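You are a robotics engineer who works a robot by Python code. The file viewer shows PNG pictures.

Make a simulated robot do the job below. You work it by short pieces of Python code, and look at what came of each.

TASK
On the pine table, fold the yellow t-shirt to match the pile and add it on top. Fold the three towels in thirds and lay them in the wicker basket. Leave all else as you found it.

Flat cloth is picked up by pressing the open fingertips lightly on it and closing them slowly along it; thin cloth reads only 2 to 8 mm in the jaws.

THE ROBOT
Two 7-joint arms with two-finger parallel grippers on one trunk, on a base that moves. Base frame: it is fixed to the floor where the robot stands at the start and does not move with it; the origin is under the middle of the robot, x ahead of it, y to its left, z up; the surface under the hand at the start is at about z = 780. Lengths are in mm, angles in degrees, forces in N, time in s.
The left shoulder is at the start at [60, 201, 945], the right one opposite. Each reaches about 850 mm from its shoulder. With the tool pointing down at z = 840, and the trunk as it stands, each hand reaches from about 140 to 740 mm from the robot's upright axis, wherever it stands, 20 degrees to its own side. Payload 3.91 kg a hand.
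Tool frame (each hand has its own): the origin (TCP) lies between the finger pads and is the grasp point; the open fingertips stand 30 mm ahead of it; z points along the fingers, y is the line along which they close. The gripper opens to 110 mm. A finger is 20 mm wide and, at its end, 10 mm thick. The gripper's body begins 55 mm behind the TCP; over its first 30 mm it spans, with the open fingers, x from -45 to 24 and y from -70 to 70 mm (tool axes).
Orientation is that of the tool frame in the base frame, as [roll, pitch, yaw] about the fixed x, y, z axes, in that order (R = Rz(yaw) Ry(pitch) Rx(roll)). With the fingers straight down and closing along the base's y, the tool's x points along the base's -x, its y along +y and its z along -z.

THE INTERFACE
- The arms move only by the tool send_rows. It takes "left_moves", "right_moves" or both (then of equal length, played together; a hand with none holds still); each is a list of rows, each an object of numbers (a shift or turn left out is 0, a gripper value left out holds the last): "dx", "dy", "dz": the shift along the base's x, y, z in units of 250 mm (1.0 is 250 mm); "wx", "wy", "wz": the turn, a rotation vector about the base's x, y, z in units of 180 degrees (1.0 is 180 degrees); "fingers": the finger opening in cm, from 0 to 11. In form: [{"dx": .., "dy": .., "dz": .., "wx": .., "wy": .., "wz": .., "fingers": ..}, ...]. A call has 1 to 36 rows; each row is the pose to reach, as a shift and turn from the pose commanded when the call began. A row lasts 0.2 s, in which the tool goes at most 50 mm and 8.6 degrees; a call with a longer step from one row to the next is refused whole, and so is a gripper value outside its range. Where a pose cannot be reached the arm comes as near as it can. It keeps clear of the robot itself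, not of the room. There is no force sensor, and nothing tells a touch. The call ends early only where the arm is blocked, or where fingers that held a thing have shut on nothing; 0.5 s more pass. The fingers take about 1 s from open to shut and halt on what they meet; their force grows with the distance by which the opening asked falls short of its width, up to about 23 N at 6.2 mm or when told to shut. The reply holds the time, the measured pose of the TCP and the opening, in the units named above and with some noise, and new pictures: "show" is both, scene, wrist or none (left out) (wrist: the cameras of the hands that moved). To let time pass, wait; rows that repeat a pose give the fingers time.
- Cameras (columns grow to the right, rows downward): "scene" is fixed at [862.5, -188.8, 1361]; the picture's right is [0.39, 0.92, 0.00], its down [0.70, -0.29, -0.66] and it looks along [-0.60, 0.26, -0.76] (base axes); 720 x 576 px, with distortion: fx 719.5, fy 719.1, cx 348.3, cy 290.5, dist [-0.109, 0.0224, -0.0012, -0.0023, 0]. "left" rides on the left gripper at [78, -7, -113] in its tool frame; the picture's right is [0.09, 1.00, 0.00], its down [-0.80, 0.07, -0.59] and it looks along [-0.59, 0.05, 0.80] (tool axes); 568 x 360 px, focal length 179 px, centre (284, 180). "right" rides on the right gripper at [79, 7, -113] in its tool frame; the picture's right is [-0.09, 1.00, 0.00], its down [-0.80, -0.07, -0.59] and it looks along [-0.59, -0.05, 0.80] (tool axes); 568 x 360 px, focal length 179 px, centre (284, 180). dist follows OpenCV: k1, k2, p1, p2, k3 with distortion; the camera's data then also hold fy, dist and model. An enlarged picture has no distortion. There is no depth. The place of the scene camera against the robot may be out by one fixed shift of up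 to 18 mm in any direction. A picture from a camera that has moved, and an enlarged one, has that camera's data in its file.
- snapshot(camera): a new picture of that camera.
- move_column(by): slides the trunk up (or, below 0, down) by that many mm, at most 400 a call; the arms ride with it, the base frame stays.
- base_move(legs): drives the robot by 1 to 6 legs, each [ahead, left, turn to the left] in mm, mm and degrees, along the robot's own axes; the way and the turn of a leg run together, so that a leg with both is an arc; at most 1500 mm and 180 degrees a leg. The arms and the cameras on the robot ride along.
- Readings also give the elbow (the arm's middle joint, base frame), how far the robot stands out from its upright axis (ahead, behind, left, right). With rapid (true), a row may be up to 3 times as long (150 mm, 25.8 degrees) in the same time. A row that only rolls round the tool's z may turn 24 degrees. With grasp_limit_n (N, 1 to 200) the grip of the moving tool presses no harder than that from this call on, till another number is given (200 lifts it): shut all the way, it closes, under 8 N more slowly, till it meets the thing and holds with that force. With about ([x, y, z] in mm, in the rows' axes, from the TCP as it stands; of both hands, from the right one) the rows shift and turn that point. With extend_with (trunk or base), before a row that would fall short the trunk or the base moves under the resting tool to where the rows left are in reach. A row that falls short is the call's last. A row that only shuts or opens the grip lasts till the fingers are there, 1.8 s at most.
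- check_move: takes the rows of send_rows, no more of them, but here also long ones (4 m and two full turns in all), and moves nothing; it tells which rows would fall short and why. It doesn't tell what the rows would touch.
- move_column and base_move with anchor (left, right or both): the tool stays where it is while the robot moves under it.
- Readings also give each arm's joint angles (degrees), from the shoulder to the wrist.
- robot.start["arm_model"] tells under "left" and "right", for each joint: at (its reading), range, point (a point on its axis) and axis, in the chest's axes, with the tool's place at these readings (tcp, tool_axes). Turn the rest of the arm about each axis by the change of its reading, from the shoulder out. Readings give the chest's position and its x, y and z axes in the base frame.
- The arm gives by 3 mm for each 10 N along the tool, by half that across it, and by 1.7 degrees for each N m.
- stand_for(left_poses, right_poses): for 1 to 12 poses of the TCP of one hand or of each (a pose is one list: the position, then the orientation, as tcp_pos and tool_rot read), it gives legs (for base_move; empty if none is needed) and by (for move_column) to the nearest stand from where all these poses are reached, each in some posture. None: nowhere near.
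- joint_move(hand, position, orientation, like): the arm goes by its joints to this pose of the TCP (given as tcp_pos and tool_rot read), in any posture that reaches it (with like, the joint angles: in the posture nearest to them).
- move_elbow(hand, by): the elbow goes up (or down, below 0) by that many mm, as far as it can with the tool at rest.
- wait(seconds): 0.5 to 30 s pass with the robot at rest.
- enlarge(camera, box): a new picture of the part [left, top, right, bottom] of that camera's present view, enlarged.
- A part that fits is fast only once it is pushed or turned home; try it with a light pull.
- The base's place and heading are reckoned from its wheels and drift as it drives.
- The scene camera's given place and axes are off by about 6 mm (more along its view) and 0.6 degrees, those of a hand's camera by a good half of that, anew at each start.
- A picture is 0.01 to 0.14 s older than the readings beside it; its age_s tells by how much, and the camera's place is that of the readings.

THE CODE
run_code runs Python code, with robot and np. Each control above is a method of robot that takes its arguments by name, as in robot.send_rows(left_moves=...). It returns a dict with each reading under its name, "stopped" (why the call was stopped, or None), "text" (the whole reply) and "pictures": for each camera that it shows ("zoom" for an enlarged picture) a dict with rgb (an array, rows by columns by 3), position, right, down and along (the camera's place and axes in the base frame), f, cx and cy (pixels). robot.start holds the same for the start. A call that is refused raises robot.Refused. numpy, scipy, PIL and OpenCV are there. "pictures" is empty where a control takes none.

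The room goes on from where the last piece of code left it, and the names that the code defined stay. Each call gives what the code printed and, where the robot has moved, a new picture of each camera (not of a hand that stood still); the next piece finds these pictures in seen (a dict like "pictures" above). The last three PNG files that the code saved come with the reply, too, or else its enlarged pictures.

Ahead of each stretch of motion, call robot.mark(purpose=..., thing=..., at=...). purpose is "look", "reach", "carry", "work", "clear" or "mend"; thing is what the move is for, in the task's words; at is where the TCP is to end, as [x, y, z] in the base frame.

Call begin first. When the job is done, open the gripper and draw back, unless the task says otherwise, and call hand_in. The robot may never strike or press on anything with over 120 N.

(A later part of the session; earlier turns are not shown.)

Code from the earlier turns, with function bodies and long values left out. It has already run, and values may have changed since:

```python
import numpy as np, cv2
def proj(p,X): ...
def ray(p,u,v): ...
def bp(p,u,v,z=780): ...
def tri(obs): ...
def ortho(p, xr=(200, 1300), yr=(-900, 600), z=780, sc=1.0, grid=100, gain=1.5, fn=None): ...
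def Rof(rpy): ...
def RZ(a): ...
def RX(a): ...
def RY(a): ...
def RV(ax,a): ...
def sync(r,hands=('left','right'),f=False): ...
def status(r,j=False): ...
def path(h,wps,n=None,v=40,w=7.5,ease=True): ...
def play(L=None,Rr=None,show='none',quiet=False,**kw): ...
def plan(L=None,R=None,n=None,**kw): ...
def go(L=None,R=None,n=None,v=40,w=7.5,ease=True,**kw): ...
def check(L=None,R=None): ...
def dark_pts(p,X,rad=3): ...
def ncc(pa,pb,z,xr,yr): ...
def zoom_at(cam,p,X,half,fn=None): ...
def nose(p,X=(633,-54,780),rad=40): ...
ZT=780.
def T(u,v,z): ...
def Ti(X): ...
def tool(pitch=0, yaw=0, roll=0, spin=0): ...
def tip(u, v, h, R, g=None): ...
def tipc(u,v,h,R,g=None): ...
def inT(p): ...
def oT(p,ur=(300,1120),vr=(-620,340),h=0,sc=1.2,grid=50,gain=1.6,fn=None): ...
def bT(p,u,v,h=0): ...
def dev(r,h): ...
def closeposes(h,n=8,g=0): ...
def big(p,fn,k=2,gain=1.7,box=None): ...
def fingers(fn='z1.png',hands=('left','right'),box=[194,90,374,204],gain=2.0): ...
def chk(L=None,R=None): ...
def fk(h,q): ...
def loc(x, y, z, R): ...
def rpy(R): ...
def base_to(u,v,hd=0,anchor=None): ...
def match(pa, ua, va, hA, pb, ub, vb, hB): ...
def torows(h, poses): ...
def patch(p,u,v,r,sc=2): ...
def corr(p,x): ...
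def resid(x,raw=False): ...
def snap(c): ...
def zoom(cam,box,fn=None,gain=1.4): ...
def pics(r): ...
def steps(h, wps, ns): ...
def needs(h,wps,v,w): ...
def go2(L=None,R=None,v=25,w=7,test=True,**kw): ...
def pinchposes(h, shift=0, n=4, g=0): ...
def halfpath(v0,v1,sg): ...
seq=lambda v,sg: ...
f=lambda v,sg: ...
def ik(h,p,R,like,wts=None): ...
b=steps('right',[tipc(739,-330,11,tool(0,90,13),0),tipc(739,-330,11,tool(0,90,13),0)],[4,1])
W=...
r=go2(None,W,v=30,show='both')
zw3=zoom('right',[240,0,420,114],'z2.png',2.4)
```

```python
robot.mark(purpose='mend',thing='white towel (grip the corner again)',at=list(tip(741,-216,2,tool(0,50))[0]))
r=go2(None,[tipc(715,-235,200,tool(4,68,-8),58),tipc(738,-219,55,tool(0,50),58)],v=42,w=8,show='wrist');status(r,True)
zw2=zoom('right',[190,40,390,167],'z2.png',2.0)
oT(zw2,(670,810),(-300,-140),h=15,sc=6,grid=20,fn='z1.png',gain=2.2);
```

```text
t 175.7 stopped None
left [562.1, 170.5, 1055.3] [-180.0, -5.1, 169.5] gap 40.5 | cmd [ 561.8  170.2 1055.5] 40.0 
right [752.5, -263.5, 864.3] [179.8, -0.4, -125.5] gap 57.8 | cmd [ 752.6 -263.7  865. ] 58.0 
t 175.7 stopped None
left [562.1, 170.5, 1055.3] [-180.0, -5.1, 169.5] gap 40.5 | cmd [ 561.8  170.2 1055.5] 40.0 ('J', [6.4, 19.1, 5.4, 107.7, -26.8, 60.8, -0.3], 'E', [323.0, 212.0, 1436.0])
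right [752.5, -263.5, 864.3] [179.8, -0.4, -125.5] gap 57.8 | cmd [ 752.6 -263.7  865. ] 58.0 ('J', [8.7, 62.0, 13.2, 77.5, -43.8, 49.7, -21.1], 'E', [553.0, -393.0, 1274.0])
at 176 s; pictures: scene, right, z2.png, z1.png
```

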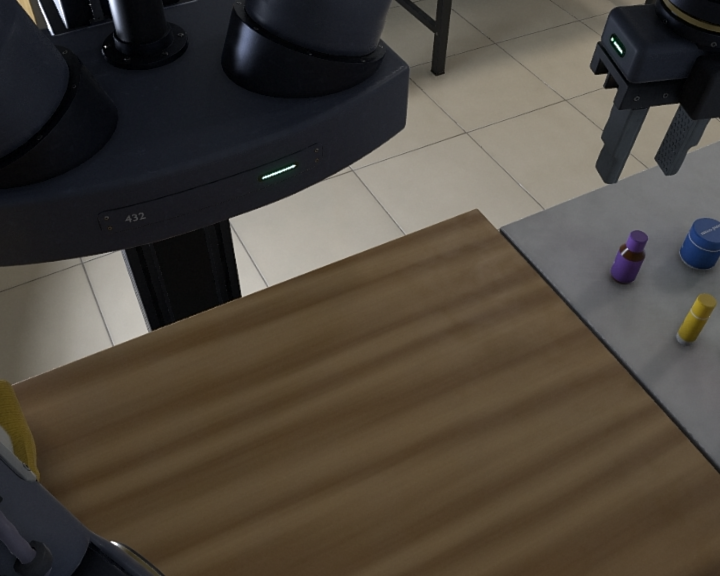

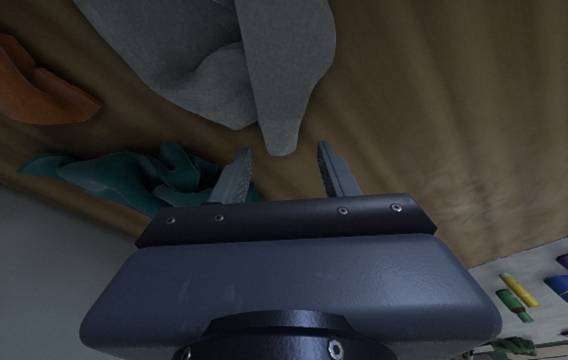

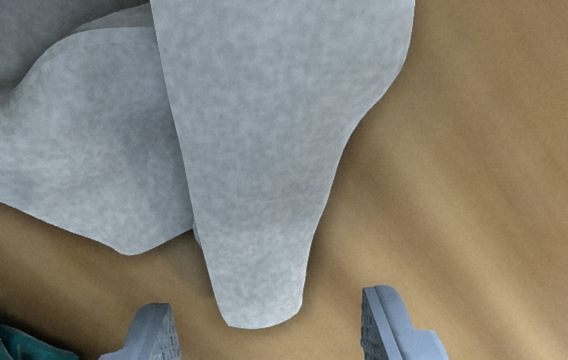

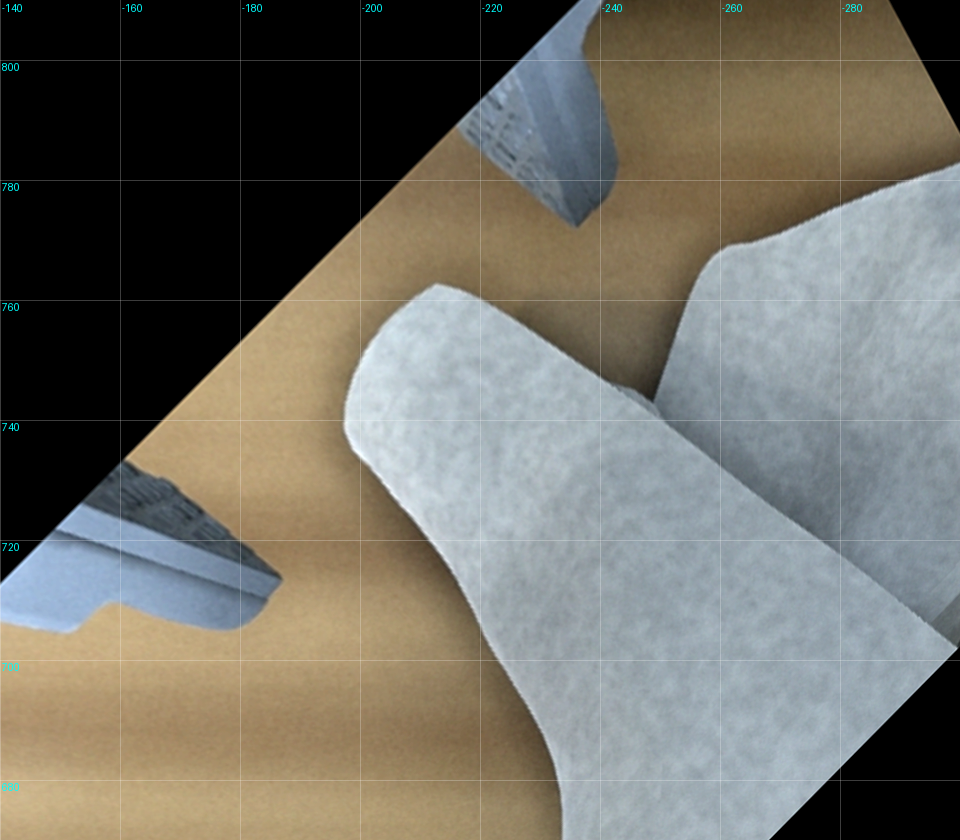

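```python
r=go2(None,[tip(741,-216,1.5,tool(0,48))],v=16,quiet=True);print(dev(r,'right'))
r=play(None,pinchposes('right',0,4),show='wrist');print(dev(r,'right'))
fingers('z1.png',hands=('right',))
```

```text
[ 0.2  0.3 -0.2]
t 184.1 stopped None
left [562.0, 170.5, 1055.3] [-180.0, -5.1, 169.5] gap 40.5 | cmd [ 561.8  170.2 1055.5] 40.0 
right [754.8, -260.1, 811.9] [-179.9, -0.1, -127.7] gap 7.0 | cmd [ 755.4 -260.5  811.5] 0.0 
[-0.6  0.4  0.4]
at 184 s; pictures: scene, right, z1.png
```

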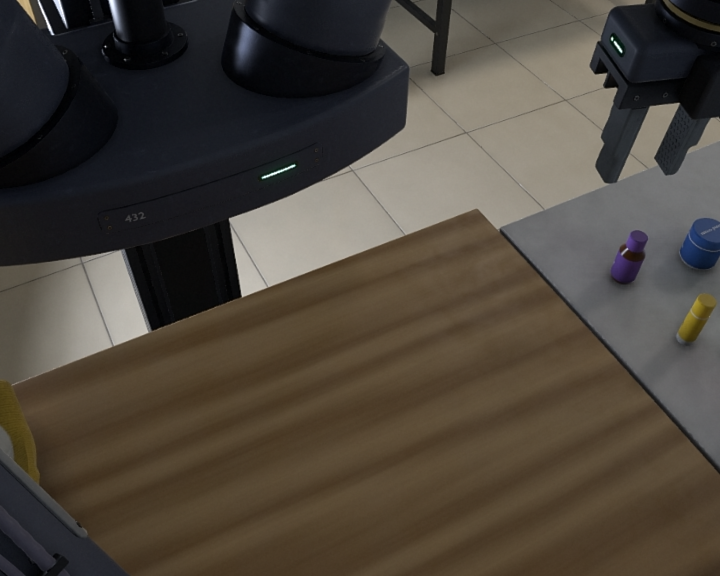

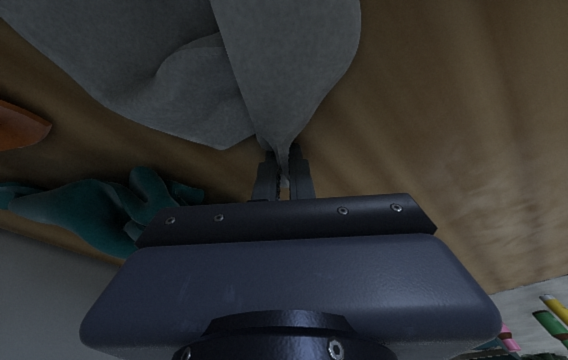

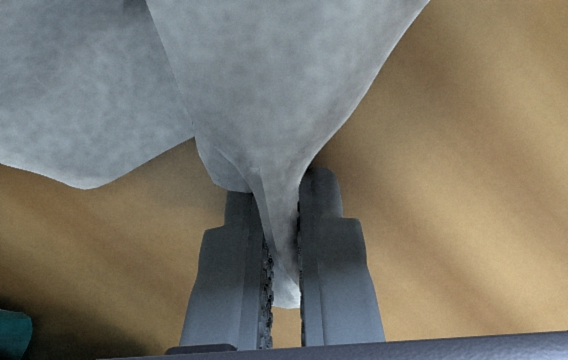

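```python
robot.mark(purpose='carry',thing='white towel',at=list(tipc(620,-20,470,tool(58,45))[0]))
W=[tipc(738,-220,80,tool(8,48)),tipc(720,-230,220,tool(28,48)),tipc(680,-170,370,tool(45,46)),tipc(640,-80,450,tool(55,45)),tipc(620,-20,470,tool(58,45))]
r=go2(None,W,v=28,show='both');status(r,True)
P21={k:snap(k) for k in('left','right','scene')}
```

```text
t 189.7 stopped None
left [562.0, 170.6, 1055.3] [-180.0, -5.1, 169.5] gap 40.5 | cmd [ 561.8  170.2 1055.5] 40.0 
right [602.6, -93.7, 1266.3] [-179.7, 58.0, -130.4] gap 7.0 | cmd [ 603.2  -93.7 1265.9] 0.0 
t 189.7 stopped None
left [562.0, 170.6, 1055.3] [-180.0, -5.1, 169.5] gap 40.5 | cmd [ 561.8  170.2 1055.5] 40.0 ('J', [6.4, 19.3, 5.4, 107.4, -26.7, 61.0, -0.4], 'E', [324.0, 212.0, 1435.0])
right [602.6, -93.7, 1266.3] [-179.7, 58.0, -130.4] gap 7.0 | cmd [ 603.2  -93.7 1265.9] 0.0 ('J', [33.9, 3.2, 68.0, 115.9, -10.6, 17.8, -11.1], 'E', [277.0, -442.0, 1453.0])
at 191 s; pictures: scene, right
```

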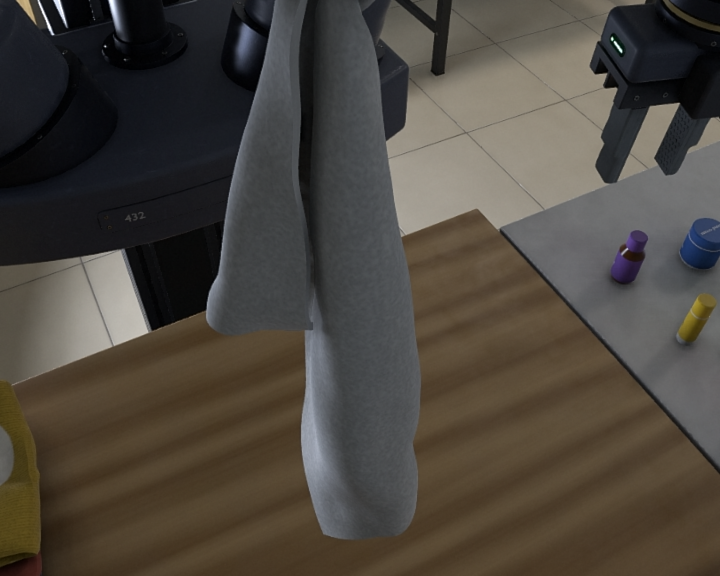

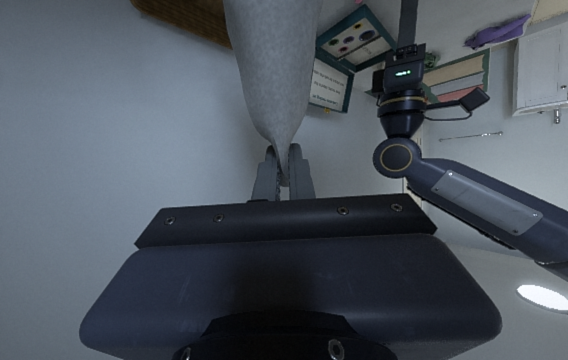

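```python
big(P21['left'],'z1.png');zs=zoom('scene',[180,180,430,380],'z2.png',2.0)
for h in (0,150,200,250,300): print(h,bT(P21['scene'],312,329,h),bT(P21['scene'],209,315,h),bT(P21['scene'],370,538,h))
```

```text
0 [424.1  22.6 780. ] [358.7 -66.7 780. ] [649.1 -28.3 780. ]
150 [533.1 -22.5 930. ] [484.5 -89.  930. ] [700.6 -60.4 930. ]
200 [569.5 -37.6 980. ] [526.4 -96.4 980. ] [717.7 -71.1 980. ]
250 [ 605.8  -52.6 1030. ] [ 568.3 -103.8 1030. ] [ 734.9  -81.8 1030. ]
300 [ 642.2  -67.6 1080. ] [ 610.2 -111.3 1080. ] [ 752.1  -92.5 1080. ]
at 195 s; pictures: z1.png, z2.png
```

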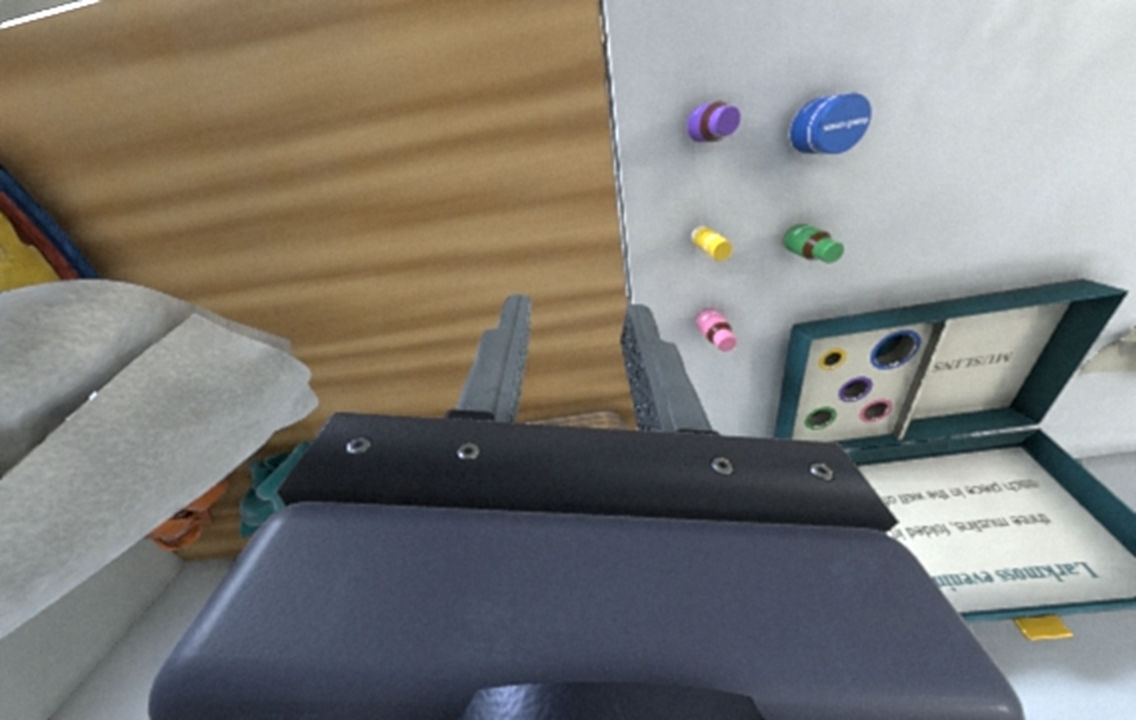

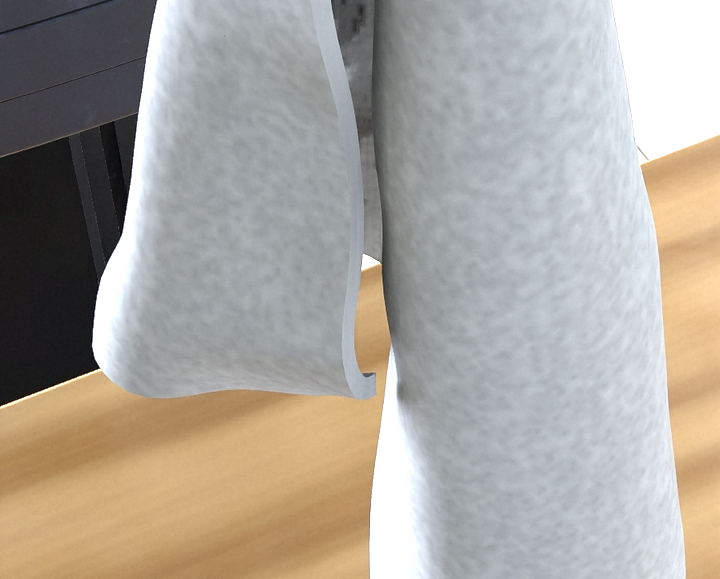

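```python
Rw=[tipc(600,-20,510,tool(58,60)),tipc(570,-30,520,tool(56,125))]
Lw=[tipc(560,225,255,tool(25,-45),60),tipc(540,150,260,tool(65,-75),60)]
robot.mark(purpose='reach',thing='white towel (second corner)',at=list(T(560,-10,ZT+270)))
r=go2(Lw,Rw,v=30,w=7.5,show='both')
if r: 
    status(r,True);P22={k:snap(k) for k in('left','scene')};big(P22['left'],'z1.png')
```

```text
t 198.3 stopped None
left [518.2, 115.3, 1052.6] [-180.0, 65.0, 109.6] gap 59.5 | cmd [ 517.9  114.6 1052.7] 60.0 
right [586.1, -107.2, 1316.8] [180.0, 56.1, -50.8] gap 5.0 | cmd [ 586.4 -107.4 1316.8] 0.0 
t 198.3 stopped None
left [518.2, 115.3, 1052.6] [-180.0, 65.0, 109.6] gap 59.5 | cmd [ 517.9  114.6 1052.7] 60.0 ('J', [46.1, 20.9, 12.1, 123.1, 47.0, 60.7, -144.9], 'E', [291.0, 279.0, 1406.0])
right [586.1, -107.2, 1316.8] [180.0, 56.1, -50.8] gap 5.0 | cmd [ 586.4 -107.4 1316.8] 0.0 ('J', [18.3, 42.9, 70.3, 69.8, 0.8, 93.5, -73.4], 'E', [481.0, -455.0, 1347.0])
at 199 s; pictures: scene, right, left, z1.png
```

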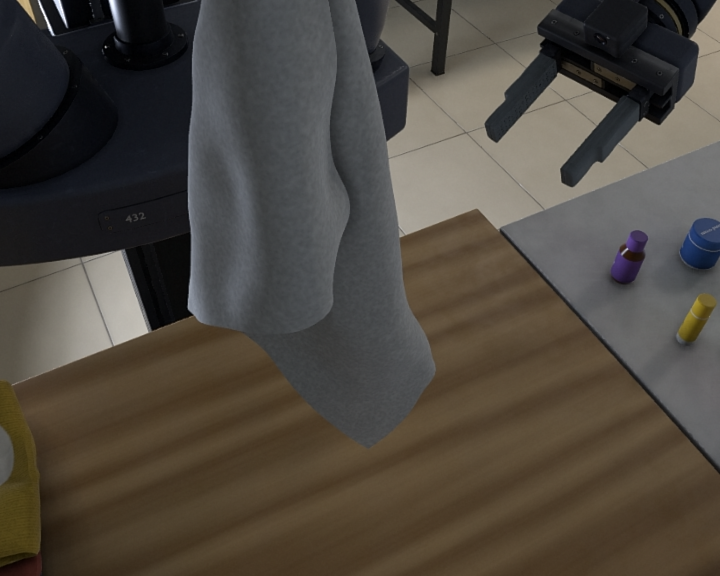

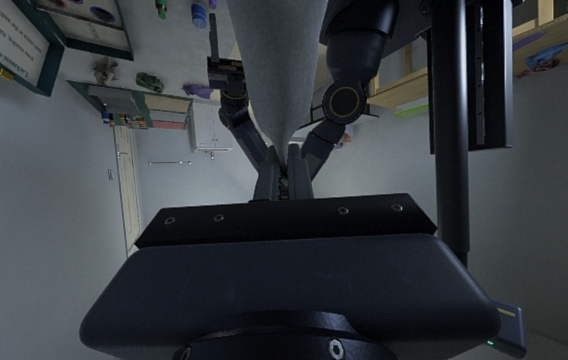

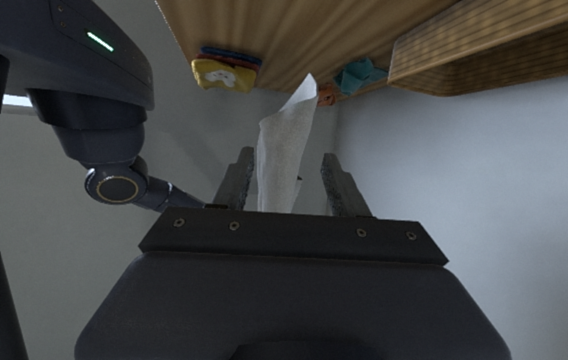

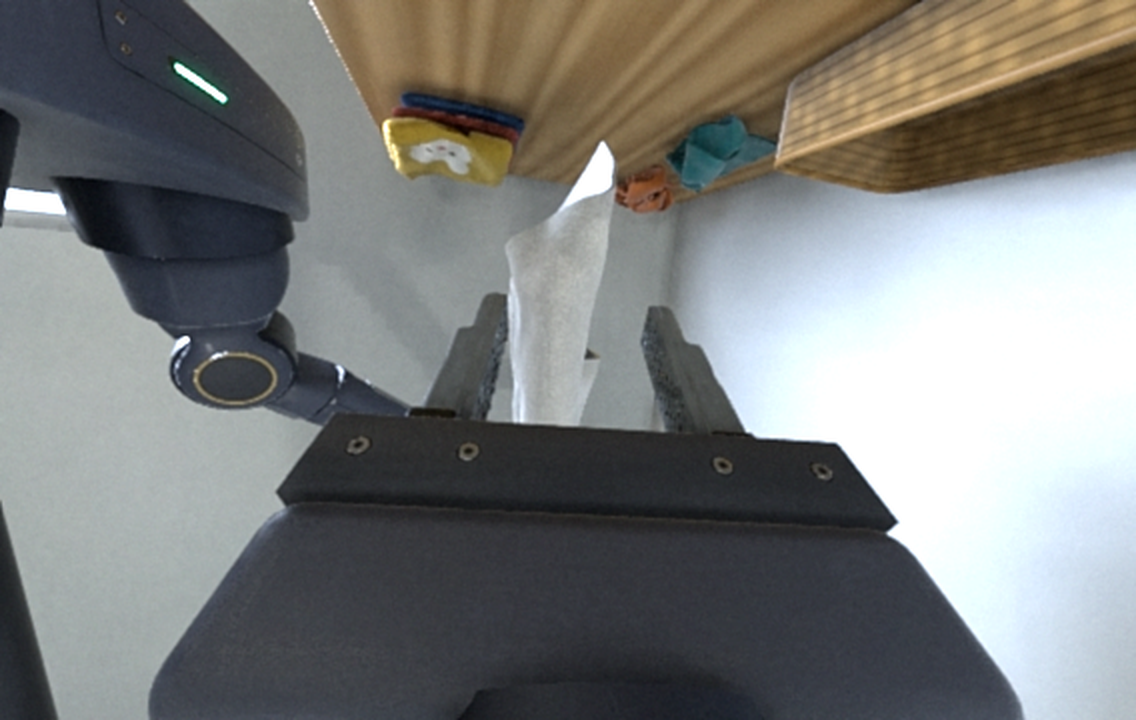

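```python
zl2=zoom('left',[200,60,420,200],'z1.png',1.6);zs=zoom('scene',[170,130,470,370],'z2.png',2.0)
def t3(*obs):
    X,e=tri(list(obs));X=Ti(X);X[2]-=ZT;return X.round(1),e
S,Lp=P22['scene'],P22['left']
print('bottom',t3((S,370,447),(Lp,302,71)),'long corner',t3((S,436,371),(Lp,253,121)))
for h in (200,250,300): print(h,bT(S,349,210,h),bT(S,332,305,h),bT(S,188,310,h))
d=ray(Lp,299,178)
for t in (250,300,350,400): X=Lp['position']+t*d;print(t,(Ti(X)-[0,0,ZT]).round(),proj(S,X)[0].round())
```

```text
bottom (array([621.1, -22.8, 115.6]), [6.1, 6.1]) long corner (array([575. ,  24.1, 194.3]), [52.6, 52.6])
200 [474.  39. 980.] [556.3 -16.  980. ] [ 515.5 -108.1  980. ]
250 [ 522.7   14.1 1030. ] [ 594.4  -33.8 1030. ] [ 558.9 -114.  1030. ]
300 [ 571.4  -10.9 1080. ] [ 632.4  -51.7 1080. ] [ 602.2 -119.9 1080. ]
250 [587.  77. 291.] [486. 193.]
300 [606.  32. 300.] [443. 224.]
350 [625. -13. 309.] [391. 260.]
400 [645. -58. 318.] [330. 303.]
at 202 s; pictures: z1.png, z2.png
```

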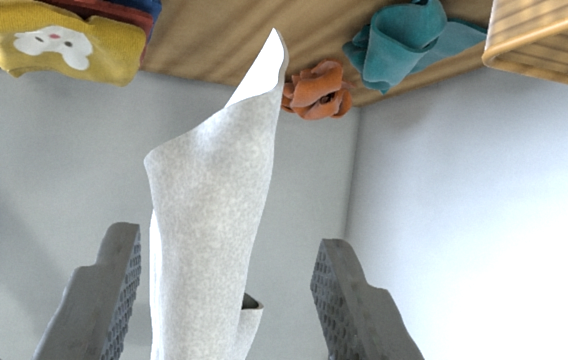

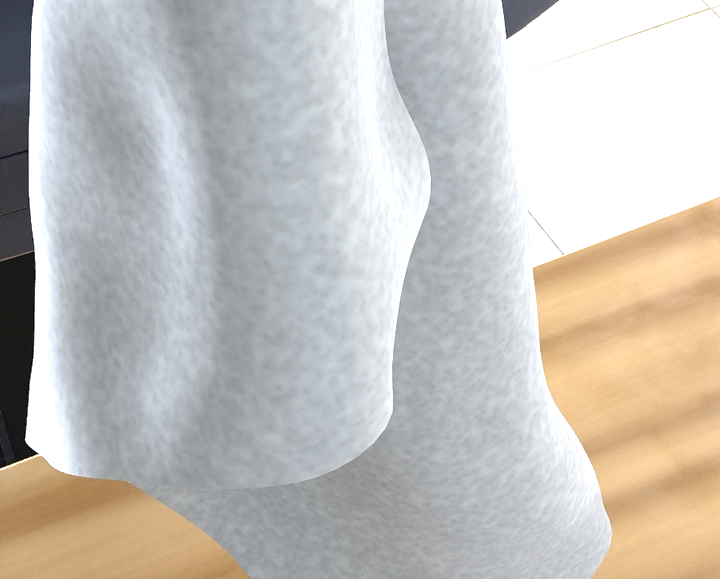

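```python
Rw=[tipc(555,-30,520,tool(54,147))]
Lw=[tipc(612,125,310,tool(65,-90),50)]
r=go2(Lw,Rw,v=22,w=5,show='none')
if r: 
    status(r,True);robot.wait(seconds=1.0);P23={k:snap(k) for k in('left','scene')};zl2=zoom('left',[200,80,380,194],'z1.png',1.6);zs=zoom('scene',[170,130,470,370],'z2.png',2.0)
```

```text
t 203.5 stopped None
left [599.1, 97.3, 1102.6] [-179.4, 65.0, 95.0] gap 50.5 | cmd [ 598.5   96.7 1102.7] 50.0 
right [576.9, -100.7, 1317.9] [179.9, 54.0, -28.6] gap 5.0 | cmd [ 577.  -101.  1317.6] 0.0 
t 203.5 stopped None
left [599.1, 97.3, 1102.6] [-179.4, 65.0, 95.0] gap 50.5 | cmd [ 598.5   96.7 1102.7] 50.0 ('J', [33.2, 28.2, 16.1, 100.9, 36.8, 72.0, -125.8], 'E', [342.0, 277.0, 1389.0])
right [576.9, -100.7, 1317.9] [179.9, 54.0, -28.6] gap 5.0 | cmd [ 577.  -101.  1317.6] 0.0 ('J', [5.5, 51.3, 69.5, 56.7, -3.5, 113.2, -80.6], 'E', [521.0, -395.0, 1329.0])
at 205 s; pictures: scene, right, left, z1.png, z2.png
```

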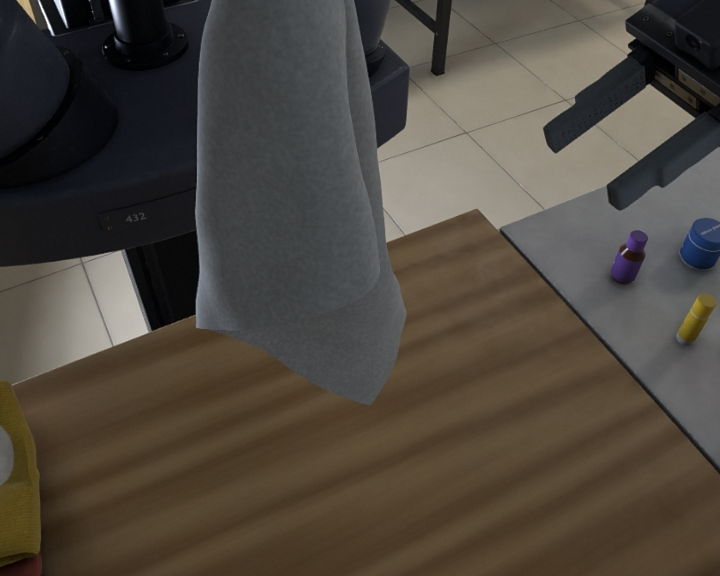

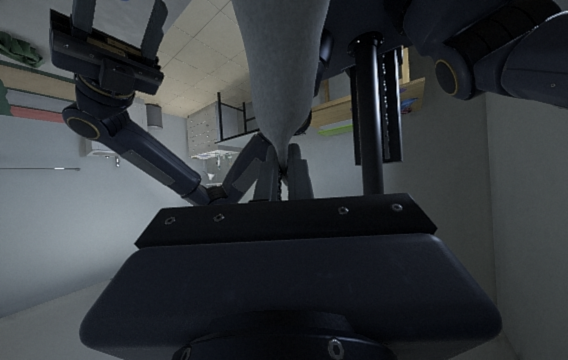

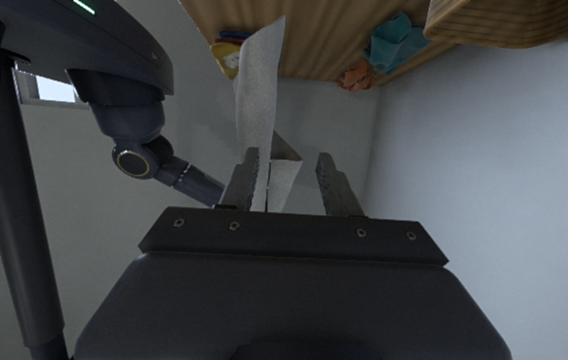

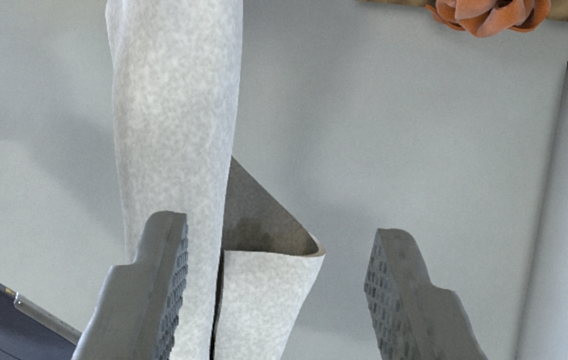

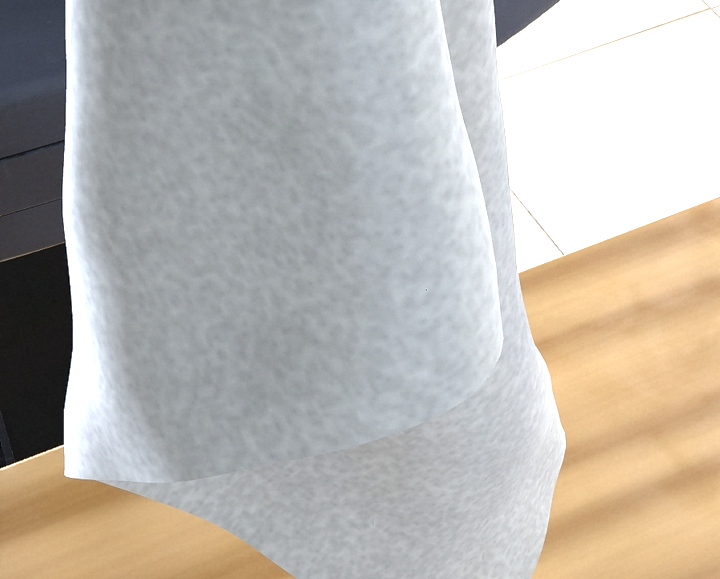

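```python
zl3=zoom('left',[200,0,340,89],'z1.png',1.6);zs3=zoom('scene',[300,280,450,420],'z2.png',2.0)
S,Lp=P23['scene'],P23['left']
print('C',t3((S,370,404),(Lp,285,15)),'F fold',t3((zs,500,365),(zl2,325,253)))
def epi(pa,u,v,pb,ts):
    d=ray(pa,u,v)
    for t in ts: X=pa['position']+t*d;print(t,(Ti(X)-[0,0,ZT]).round(),proj(pb,X)[0].round())
epi(Lp,242,42,S,(300,340,380,420));print();epi(S,405,314,Lp,(460,500,540,580));print();epi(S,197,327,Lp,(420,460,500,540))
```

```text
C (array([600.1,  -5.2, 122.1]), [2.0, 2.0]) F fold (array([650.6, -33.7, 324.1]), [2.5, 2.5])
300 [549.  19. 172.] [370. 306.]
340 [541. -16. 155.] [324. 330.]
380 [534. -52. 138.] [278. 353.]
420 [527. -88. 122.] [234. 375.]

460 [608.  11. 232.] [283.  97.]
500 [587.  25. 201.] [270.  68.]
540 [566.  40. 170.] [253.  33.]
580 [545.  54. 139.] [233. -10.]

420 [ 585. -115.  263.] [269. 126.]
460 [ 560. -111.  233.] [258. 110.]
500 [ 534. -108.  202.] [246.  92.]
540 [ 509. -104.  171.] [233.  74.]
at 205 s; pictures: z1.png, z2.png
```

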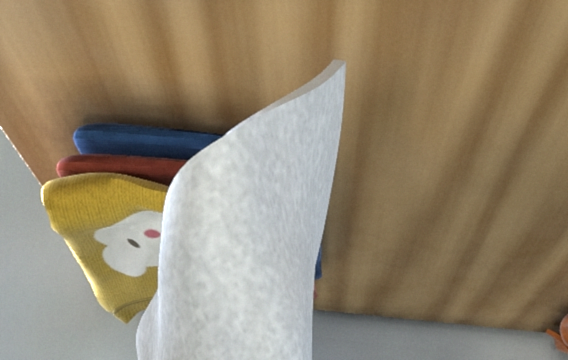

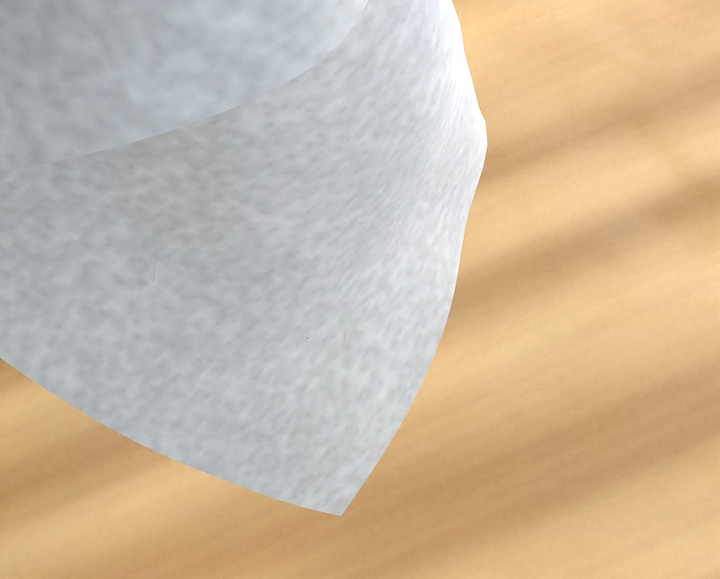

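```python
robot.mark(purpose='reach',thing='white towel (bottom corner)',at=list(tipc(587,-22,138,tool(85,-90))[0]))
r=go2([tipc(592,95,190,tool(78,-90),64),tipc(588,60,146,tool(85,-90),64)],None,v=35,show='none');status(r,True)
P24={k:snap(k) for k in('left','scene')};zl3=zoom('left',[200,90,380,204],'z1.png',1.6);zs3=zoom('scene',[280,260,520,452],'z2.png',2.0)
```

```text
t 206.3 stopped None
left [579.5, 33.3, 928.2] [178.8, 85.2, 93.0] gap 64.5 | cmd [579.4  32.7 928.6] 64.0 
right [576.5, -100.6, 1318.1] [-180.0, 54.1, -28.5] gap 5.0 | cmd [ 577.  -101.  1317.6] 0.0 
t 206.3 stopped None
left [579.5, 33.3, 928.2] [178.8, 85.2, 93.0] gap 64.5 | cmd [579.4  32.7 928.6] 64.0 ('J', [42.4, 64.2, 18.8, 99.6, 41.7, 63.9, -153.4], 'E', [428.0, 342.0, 1208.0])
right [576.5, -100.6, 1318.1] [-180.0, 54.1, -28.5] gap 5.0 | cmd [ 577.  -101.  1317.6] 0.0 ('J', [5.5, 51.3, 69.5, 56.7, -3.5, 113.2, -80.6], 'E', [521.0, -395.0, 1329.0])
at 206 s; pictures: scene, left, z1.png, z2.png
```

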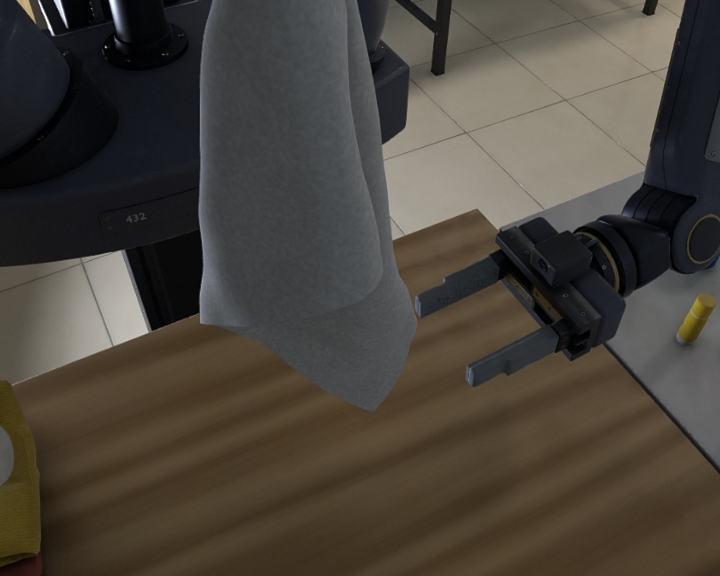

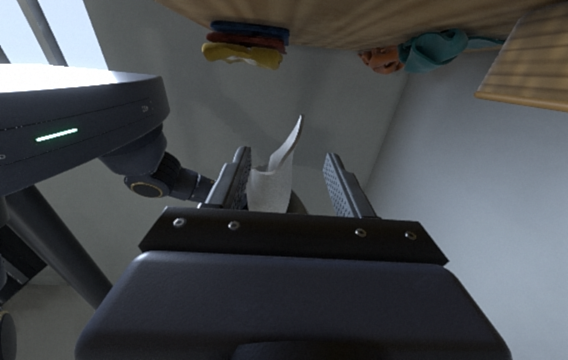

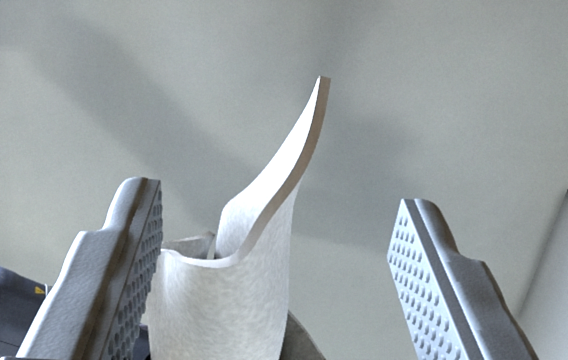

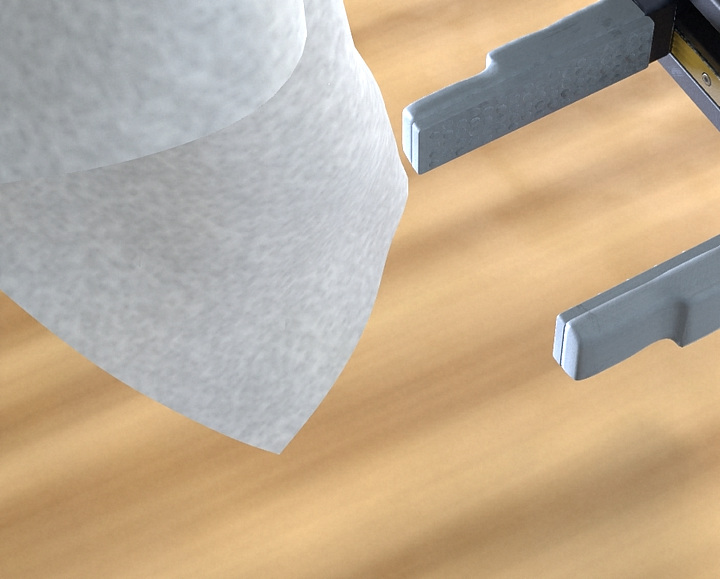

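```python
Cc,e=t3((zl3,325,77),(zs3,280,454));print(Cc,e,t3((zl3,222,265),(zs3,408,190)))
u0,v0,h0=Cc
r=go2([tipc(u0-8,v0+30,h0+20,tool(87,-90),64),tipc(u0-8,v0-20,h0+19,tool(88,-90),64)],None,v=20,quiet=True)
r=play(steps('left',[(None,None,0)],[2]),None,show='wrist');status(r,True)
fingers('z1.png',hands=('left',));zs3=zoom('scene',[280,260,520,452],'z2.png',2.0)
```

```text
[605.6  -5.4 119.8] [1.2, 1.2] (array([576.2,  44.3, 170.1]), [1.6, 1.6])
t 209.1 stopped None
left [595.6, -50.6, 919.5] [-178.9, 88.3, 95.6] gap 3.2 | cmd [595.5 -51.6 919.8] 0.0 
right [576.8, -100.8, 1318.0] [-180.0, 54.1, -28.5] gap 5.0 | cmd [ 577.  -101.  1317.6] 0.0 
t 209.1 stopped None
left [595.6, -50.6, 919.5] [-178.9, 88.3, 95.6] gap 3.2 | cmd [595.5 -51.6 919.8] 0.0 ('J', [36.6, 72.8, 23.5, 99.6, 48.1, 54.9, -157.3], 'E', [465.0, 317.0, 1168.0])
right [576.8, -100.8, 1318.0] [-180.0, 54.1, -28.5] gap 5.0 | cmd [ 577.  -101.  1317.6] 0.0 ('J', [5.6, 51.3, 69.5, 56.8, -3.5, 113.1, -80.7], 'E', [521.0, -395.0, 1330.0])
at 210 s; pictures: scene, left, z1.png, z2.png
```

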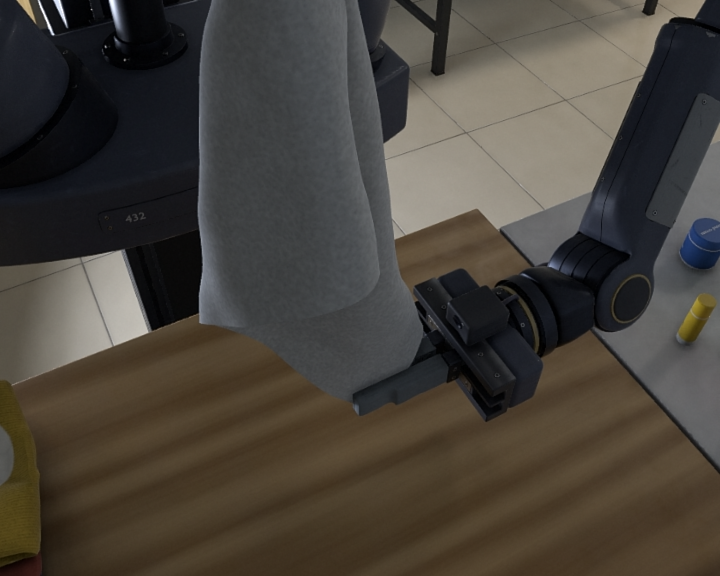

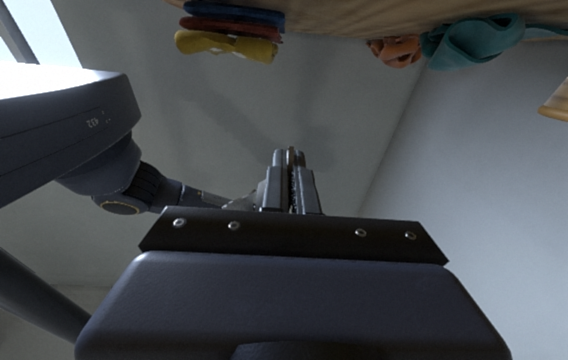

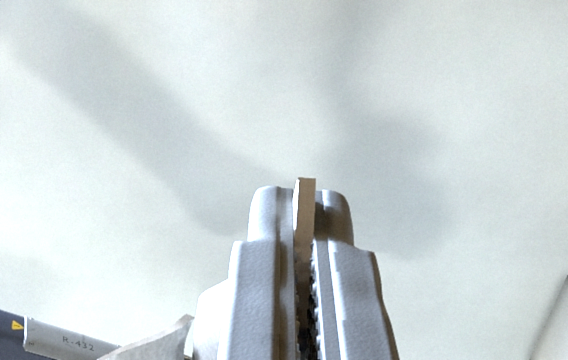

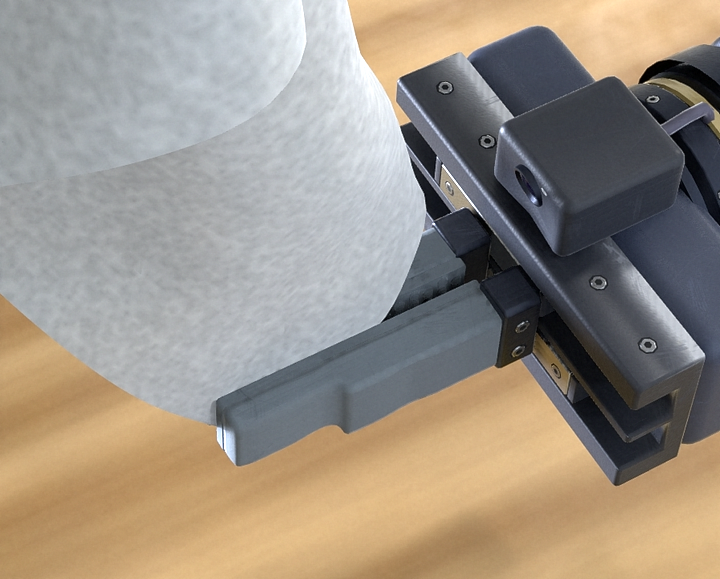

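```python
robot.mark(purpose='work',thing='white towel (spread it out)',at=list(tipc(690,190,270,tool(15,-90))[0]))
Lw=[tipc(615,45,175,tool(65,-90)),tipc(655,130,225,tool(40,-90)),tipc(690,185,270,tool(15,-90))]
Rw=[tipc(590,-100,495,tool(48,128)),tipc(645,-175,400,tool(40,108)),tipc(690,-185,275,tool(32,90))]
for a,b in zip(Lw,Rw): print(np.linalg.norm((a[0]+30*a[1].as_matrix()[:,2])-(b[0]+30*b[1].as_matrix()[:,2])).round())
r=go2(Lw,Rw,v=26,w=6,show='both');status(r,True)
P25={k:snap(k) for k in('left','right','scene')}
```

```text
352.0
352.0
370.0
t 213.5 stopped None
left [673.6, 142.3, 1079.1] [179.9, 14.8, 94.4] gap 3.2 | cmd [ 673.2  143.1 1079. ] 0.0 
right [703.0, -249.6, 1080.3] [-179.7, 32.0, -85.2] gap 5.0 | cmd [ 703.4 -249.4 1080.4] 0.0 
t 213.5 stopped None
left [673.6, 142.3, 1079.1] [179.9, 14.8, 94.4] gap 3.2 | cmd [ 673.2  143.1 1079. ] 0.0 ('J', [-2.5, 30.5, -8.4, 85.3, -1.1, 63.8, -94.1], 'E', [386.0, 189.0, 1416.0])
right [703.0, -249.6, 1080.3] [-179.7, 32.0, -85.2] gap 5.0 | cmd [ 703.4 -249.4 1080.4] 0.0 ('J', [37.3, 42.9, 53.6, 86.9, -23.9, 64.4, -73.0], 'E', [451.0, -520.0, 1324.0])
at 214 s; pictures: scene, right, left
```

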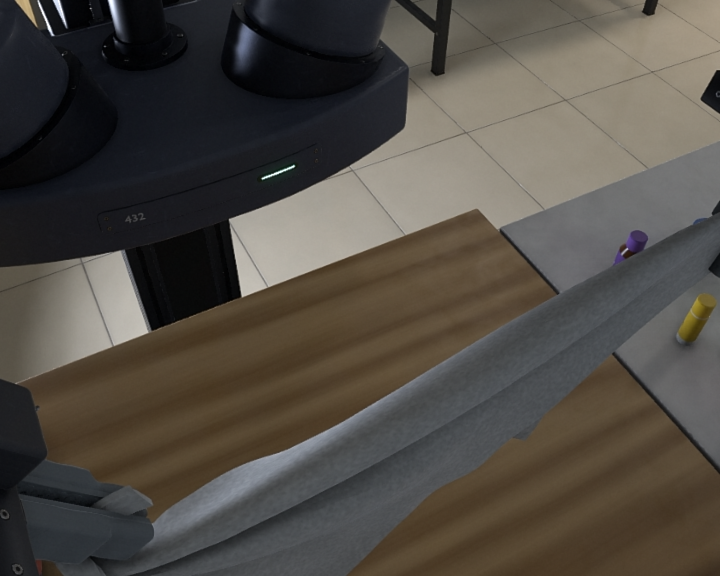

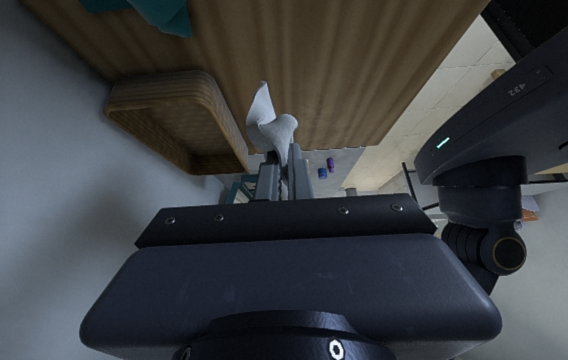

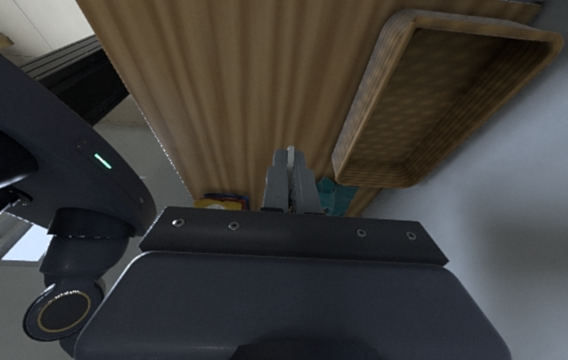

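```python
S=P25['scene'];epi(S,530,437,P25['right'],(420,470,520,570,620));print();epi(P25['right'],263,82,S,(250,300,350,400,450))
zoom('right',[220,60,340,180],'z1.png',1.8);zoom('scene',[300,300,640,572],'z2.png',2.0);
```

```text
420 [718.  29. 232.] [275. 187.]
470 [702.  51. 190.] [283. 173.]
520 [687.  73. 148.] [289. 161.]
570 [671.  95. 106.] [294. 150.]
620 [655. 117.  64.] [299. 141.]

250 [ 710. -169.  165.] [207. 623.]
300 [ 715. -138.  127.] [268. 627.]
350 [ 721. -106.   89.] [321. 629.]
400 [727. -75.  50.] [365. 631.]
450 [732. -43.  12.] [404. 632.]
at 217 s; pictures: z1.png, z2.png
```

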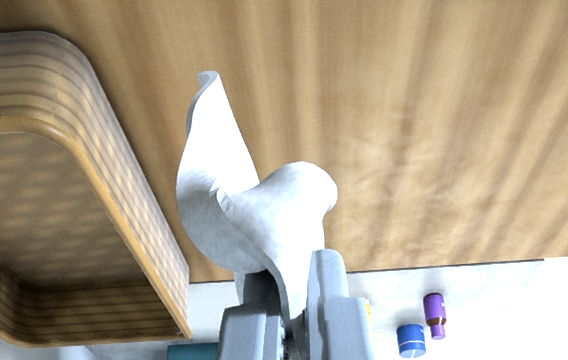

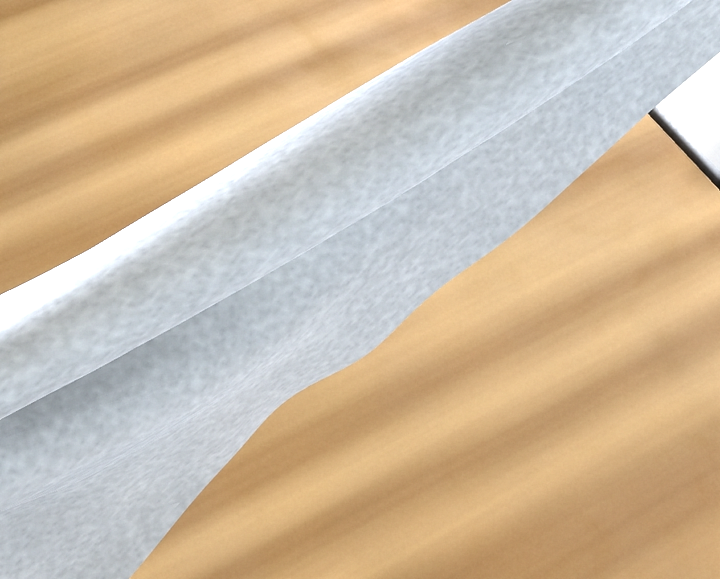

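```python
W=[(735,225,40),(725,190,45),(620,95,50),(545,30,50),(525,16,50)]
Lw=[tipc(u,185+dv,h,tool(12-3*i,-90,4*i)) for i,(u,h,dv) in enumerate(W)]
Rw=[tipc(u,-185+dv,h,tool(30-4*i,90,-4*i)) for i,(u,h,dv) in enumerate(W)]
r=go2(Lw,Rw,v=24,w=6,show='both');status(r,True)
P26=pics(r);oT(P26['scene'],(420,820),(-250,300),h=6,sc=2,fn='z1.png');
```

```text
t 221.0 stopped None
left [497.5, 171.8, 824.9] [164.0, -0.1, 94.5] gap 3.2 | cmd [497.2 172.  824.8] 0.0 
right [526.0, -204.3, 825.0] [-163.5, 13.3, -81.5] gap 5.0 | cmd [ 526.4 -204.2  824. ] 0.0 
t 221.0 stopped None
left [497.5, 171.8, 824.9] [164.0, -0.1, 94.5] gap 3.2 | cmd [497.2 172.  824.8] 0.0 ('J', [4.6, 51.2, -21.8, 133.0, -6.3, -23.9, -101.8], 'E', [477.0, 195.0, 1331.0])
right [526.0, -204.3, 825.0] [-163.5, 13.3, -81.5] gap 5.0 | cmd [ 526.4 -204.2  824. ] 0.0 ('J', [-30.8, 66.5, -30.6, 133.0, -31.9, -34.3, -45.0], 'E', [510.0, -196.0, 1321.0])
at 221 s; pictures: scene, right, left, z1.png
```

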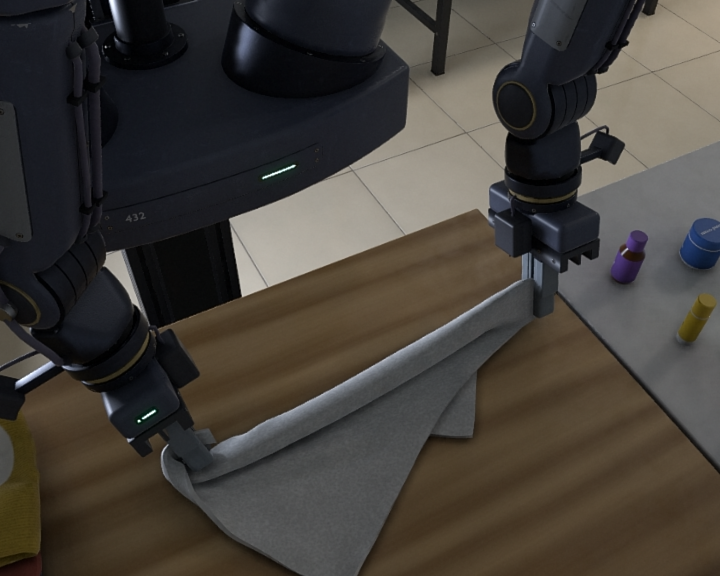

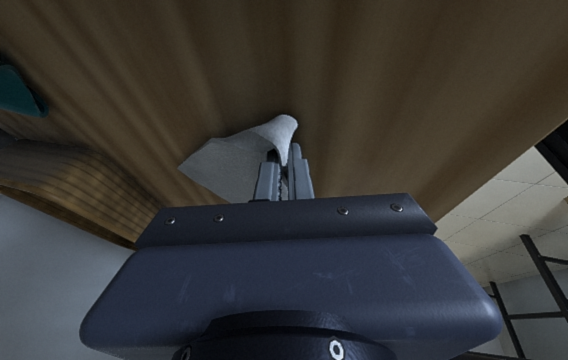

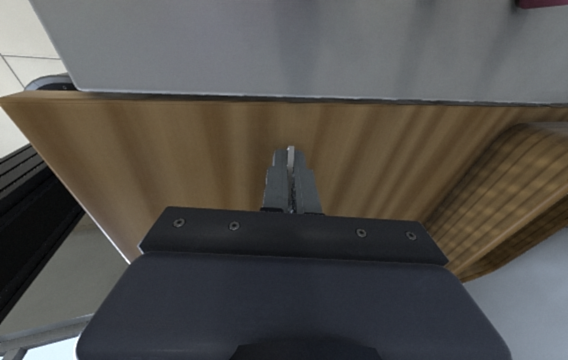

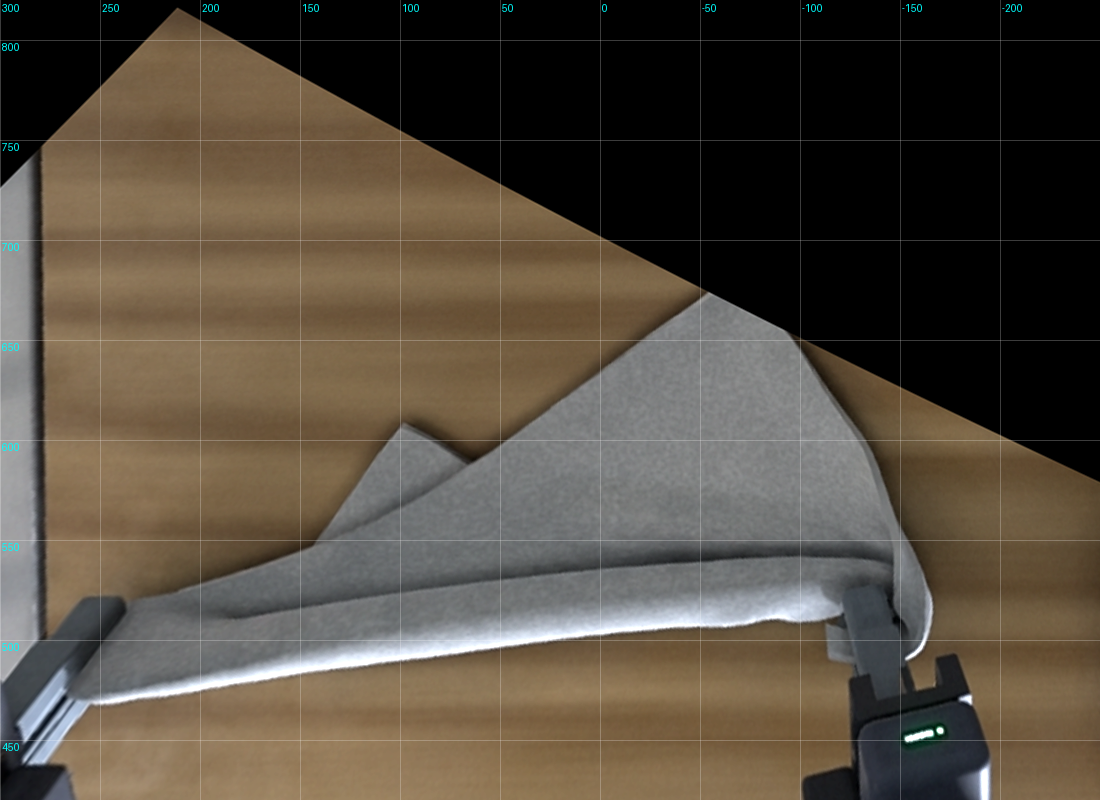

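```python
robot.mark(purpose='clear',thing='white towel',at=list(tipc(525,-150,80,tool(5,80))[0]))
a=steps('left',[tipc(525,237,14,tool(0,-90,12),26),tipc(525,238,14,tool(0,-90,12),26),tipc(525,250,60,tool(0,-88,6),26)],[1,2,3])
b=steps('right',[tipc(525,-135,12,tool(12,90,-12),30),tipc(525,-135,12,tool(12,90,-12),30),tipc(525,-138,60,tool(8,88,-6),30)],[1,2,3])
r=play(a,b,quiet=True)
robot.mark(purpose='reach',thing='white towel (short side corners)',at=list(tip(675,-70,2,tool(0,-20))[0]))
Lw=[tipc(600,170,130,tool(0,-60),50),tipc(675,20,120,tool(0,-30),50)]
Rw=[tipc(535,-160,130,tool(-5,70),50),tipc(525,-190,150,tool(-8,50),50)]
r=go2(Lw,Rw,v=40,w=8,show='both');status(r,True)
P27=pics(r);oT(P27['right'],(420,820),(-250,300),h=6,sc=2,fn='z1.png');oT(P27['scene'],(420,820),(-250,300),h=6,sc=2,fn='z2.png');oT(P27['left'],(420,820),(-250,300),h=6,sc=2,fn='z3.png');
```

```text
t 225.9 stopped None
left [672.1, -29.7, 929.8] [-179.7, -0.2, 154.3] gap 50.2 | cmd [671.5 -30.3 930. ] 50.0 
right [540.1, -248.8, 959.7] [179.9, -8.2, -125.3] gap 50.2 | cmd [ 540.5 -247.8  959.7] 50.0 
t 225.9 stopped None
left [672.1, -29.7, 929.8] [-179.7, -0.2, 154.3] gap 50.2 | cmd [671.5 -30.3 930. ] 50.0 ('J', [-44.4, 63.4, -42.6, 89.3, 26.3, 46.0, -30.6], 'E', [448.0, -47.0, 1354.0])
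right [540.1, -248.8, 959.7] [179.9, -8.2, -125.3] gap 50.2 | cmd [ 540.5 -247.8  959.7] 50.0 ('J', [-28.8, 34.9, -18.3, 121.5, -22.7, 38.6, -17.3], 'E', [421.0, -313.0, 1431.0])
at 226 s; pictures: scene, right, left, z1.png, z2.png, z3.png
```

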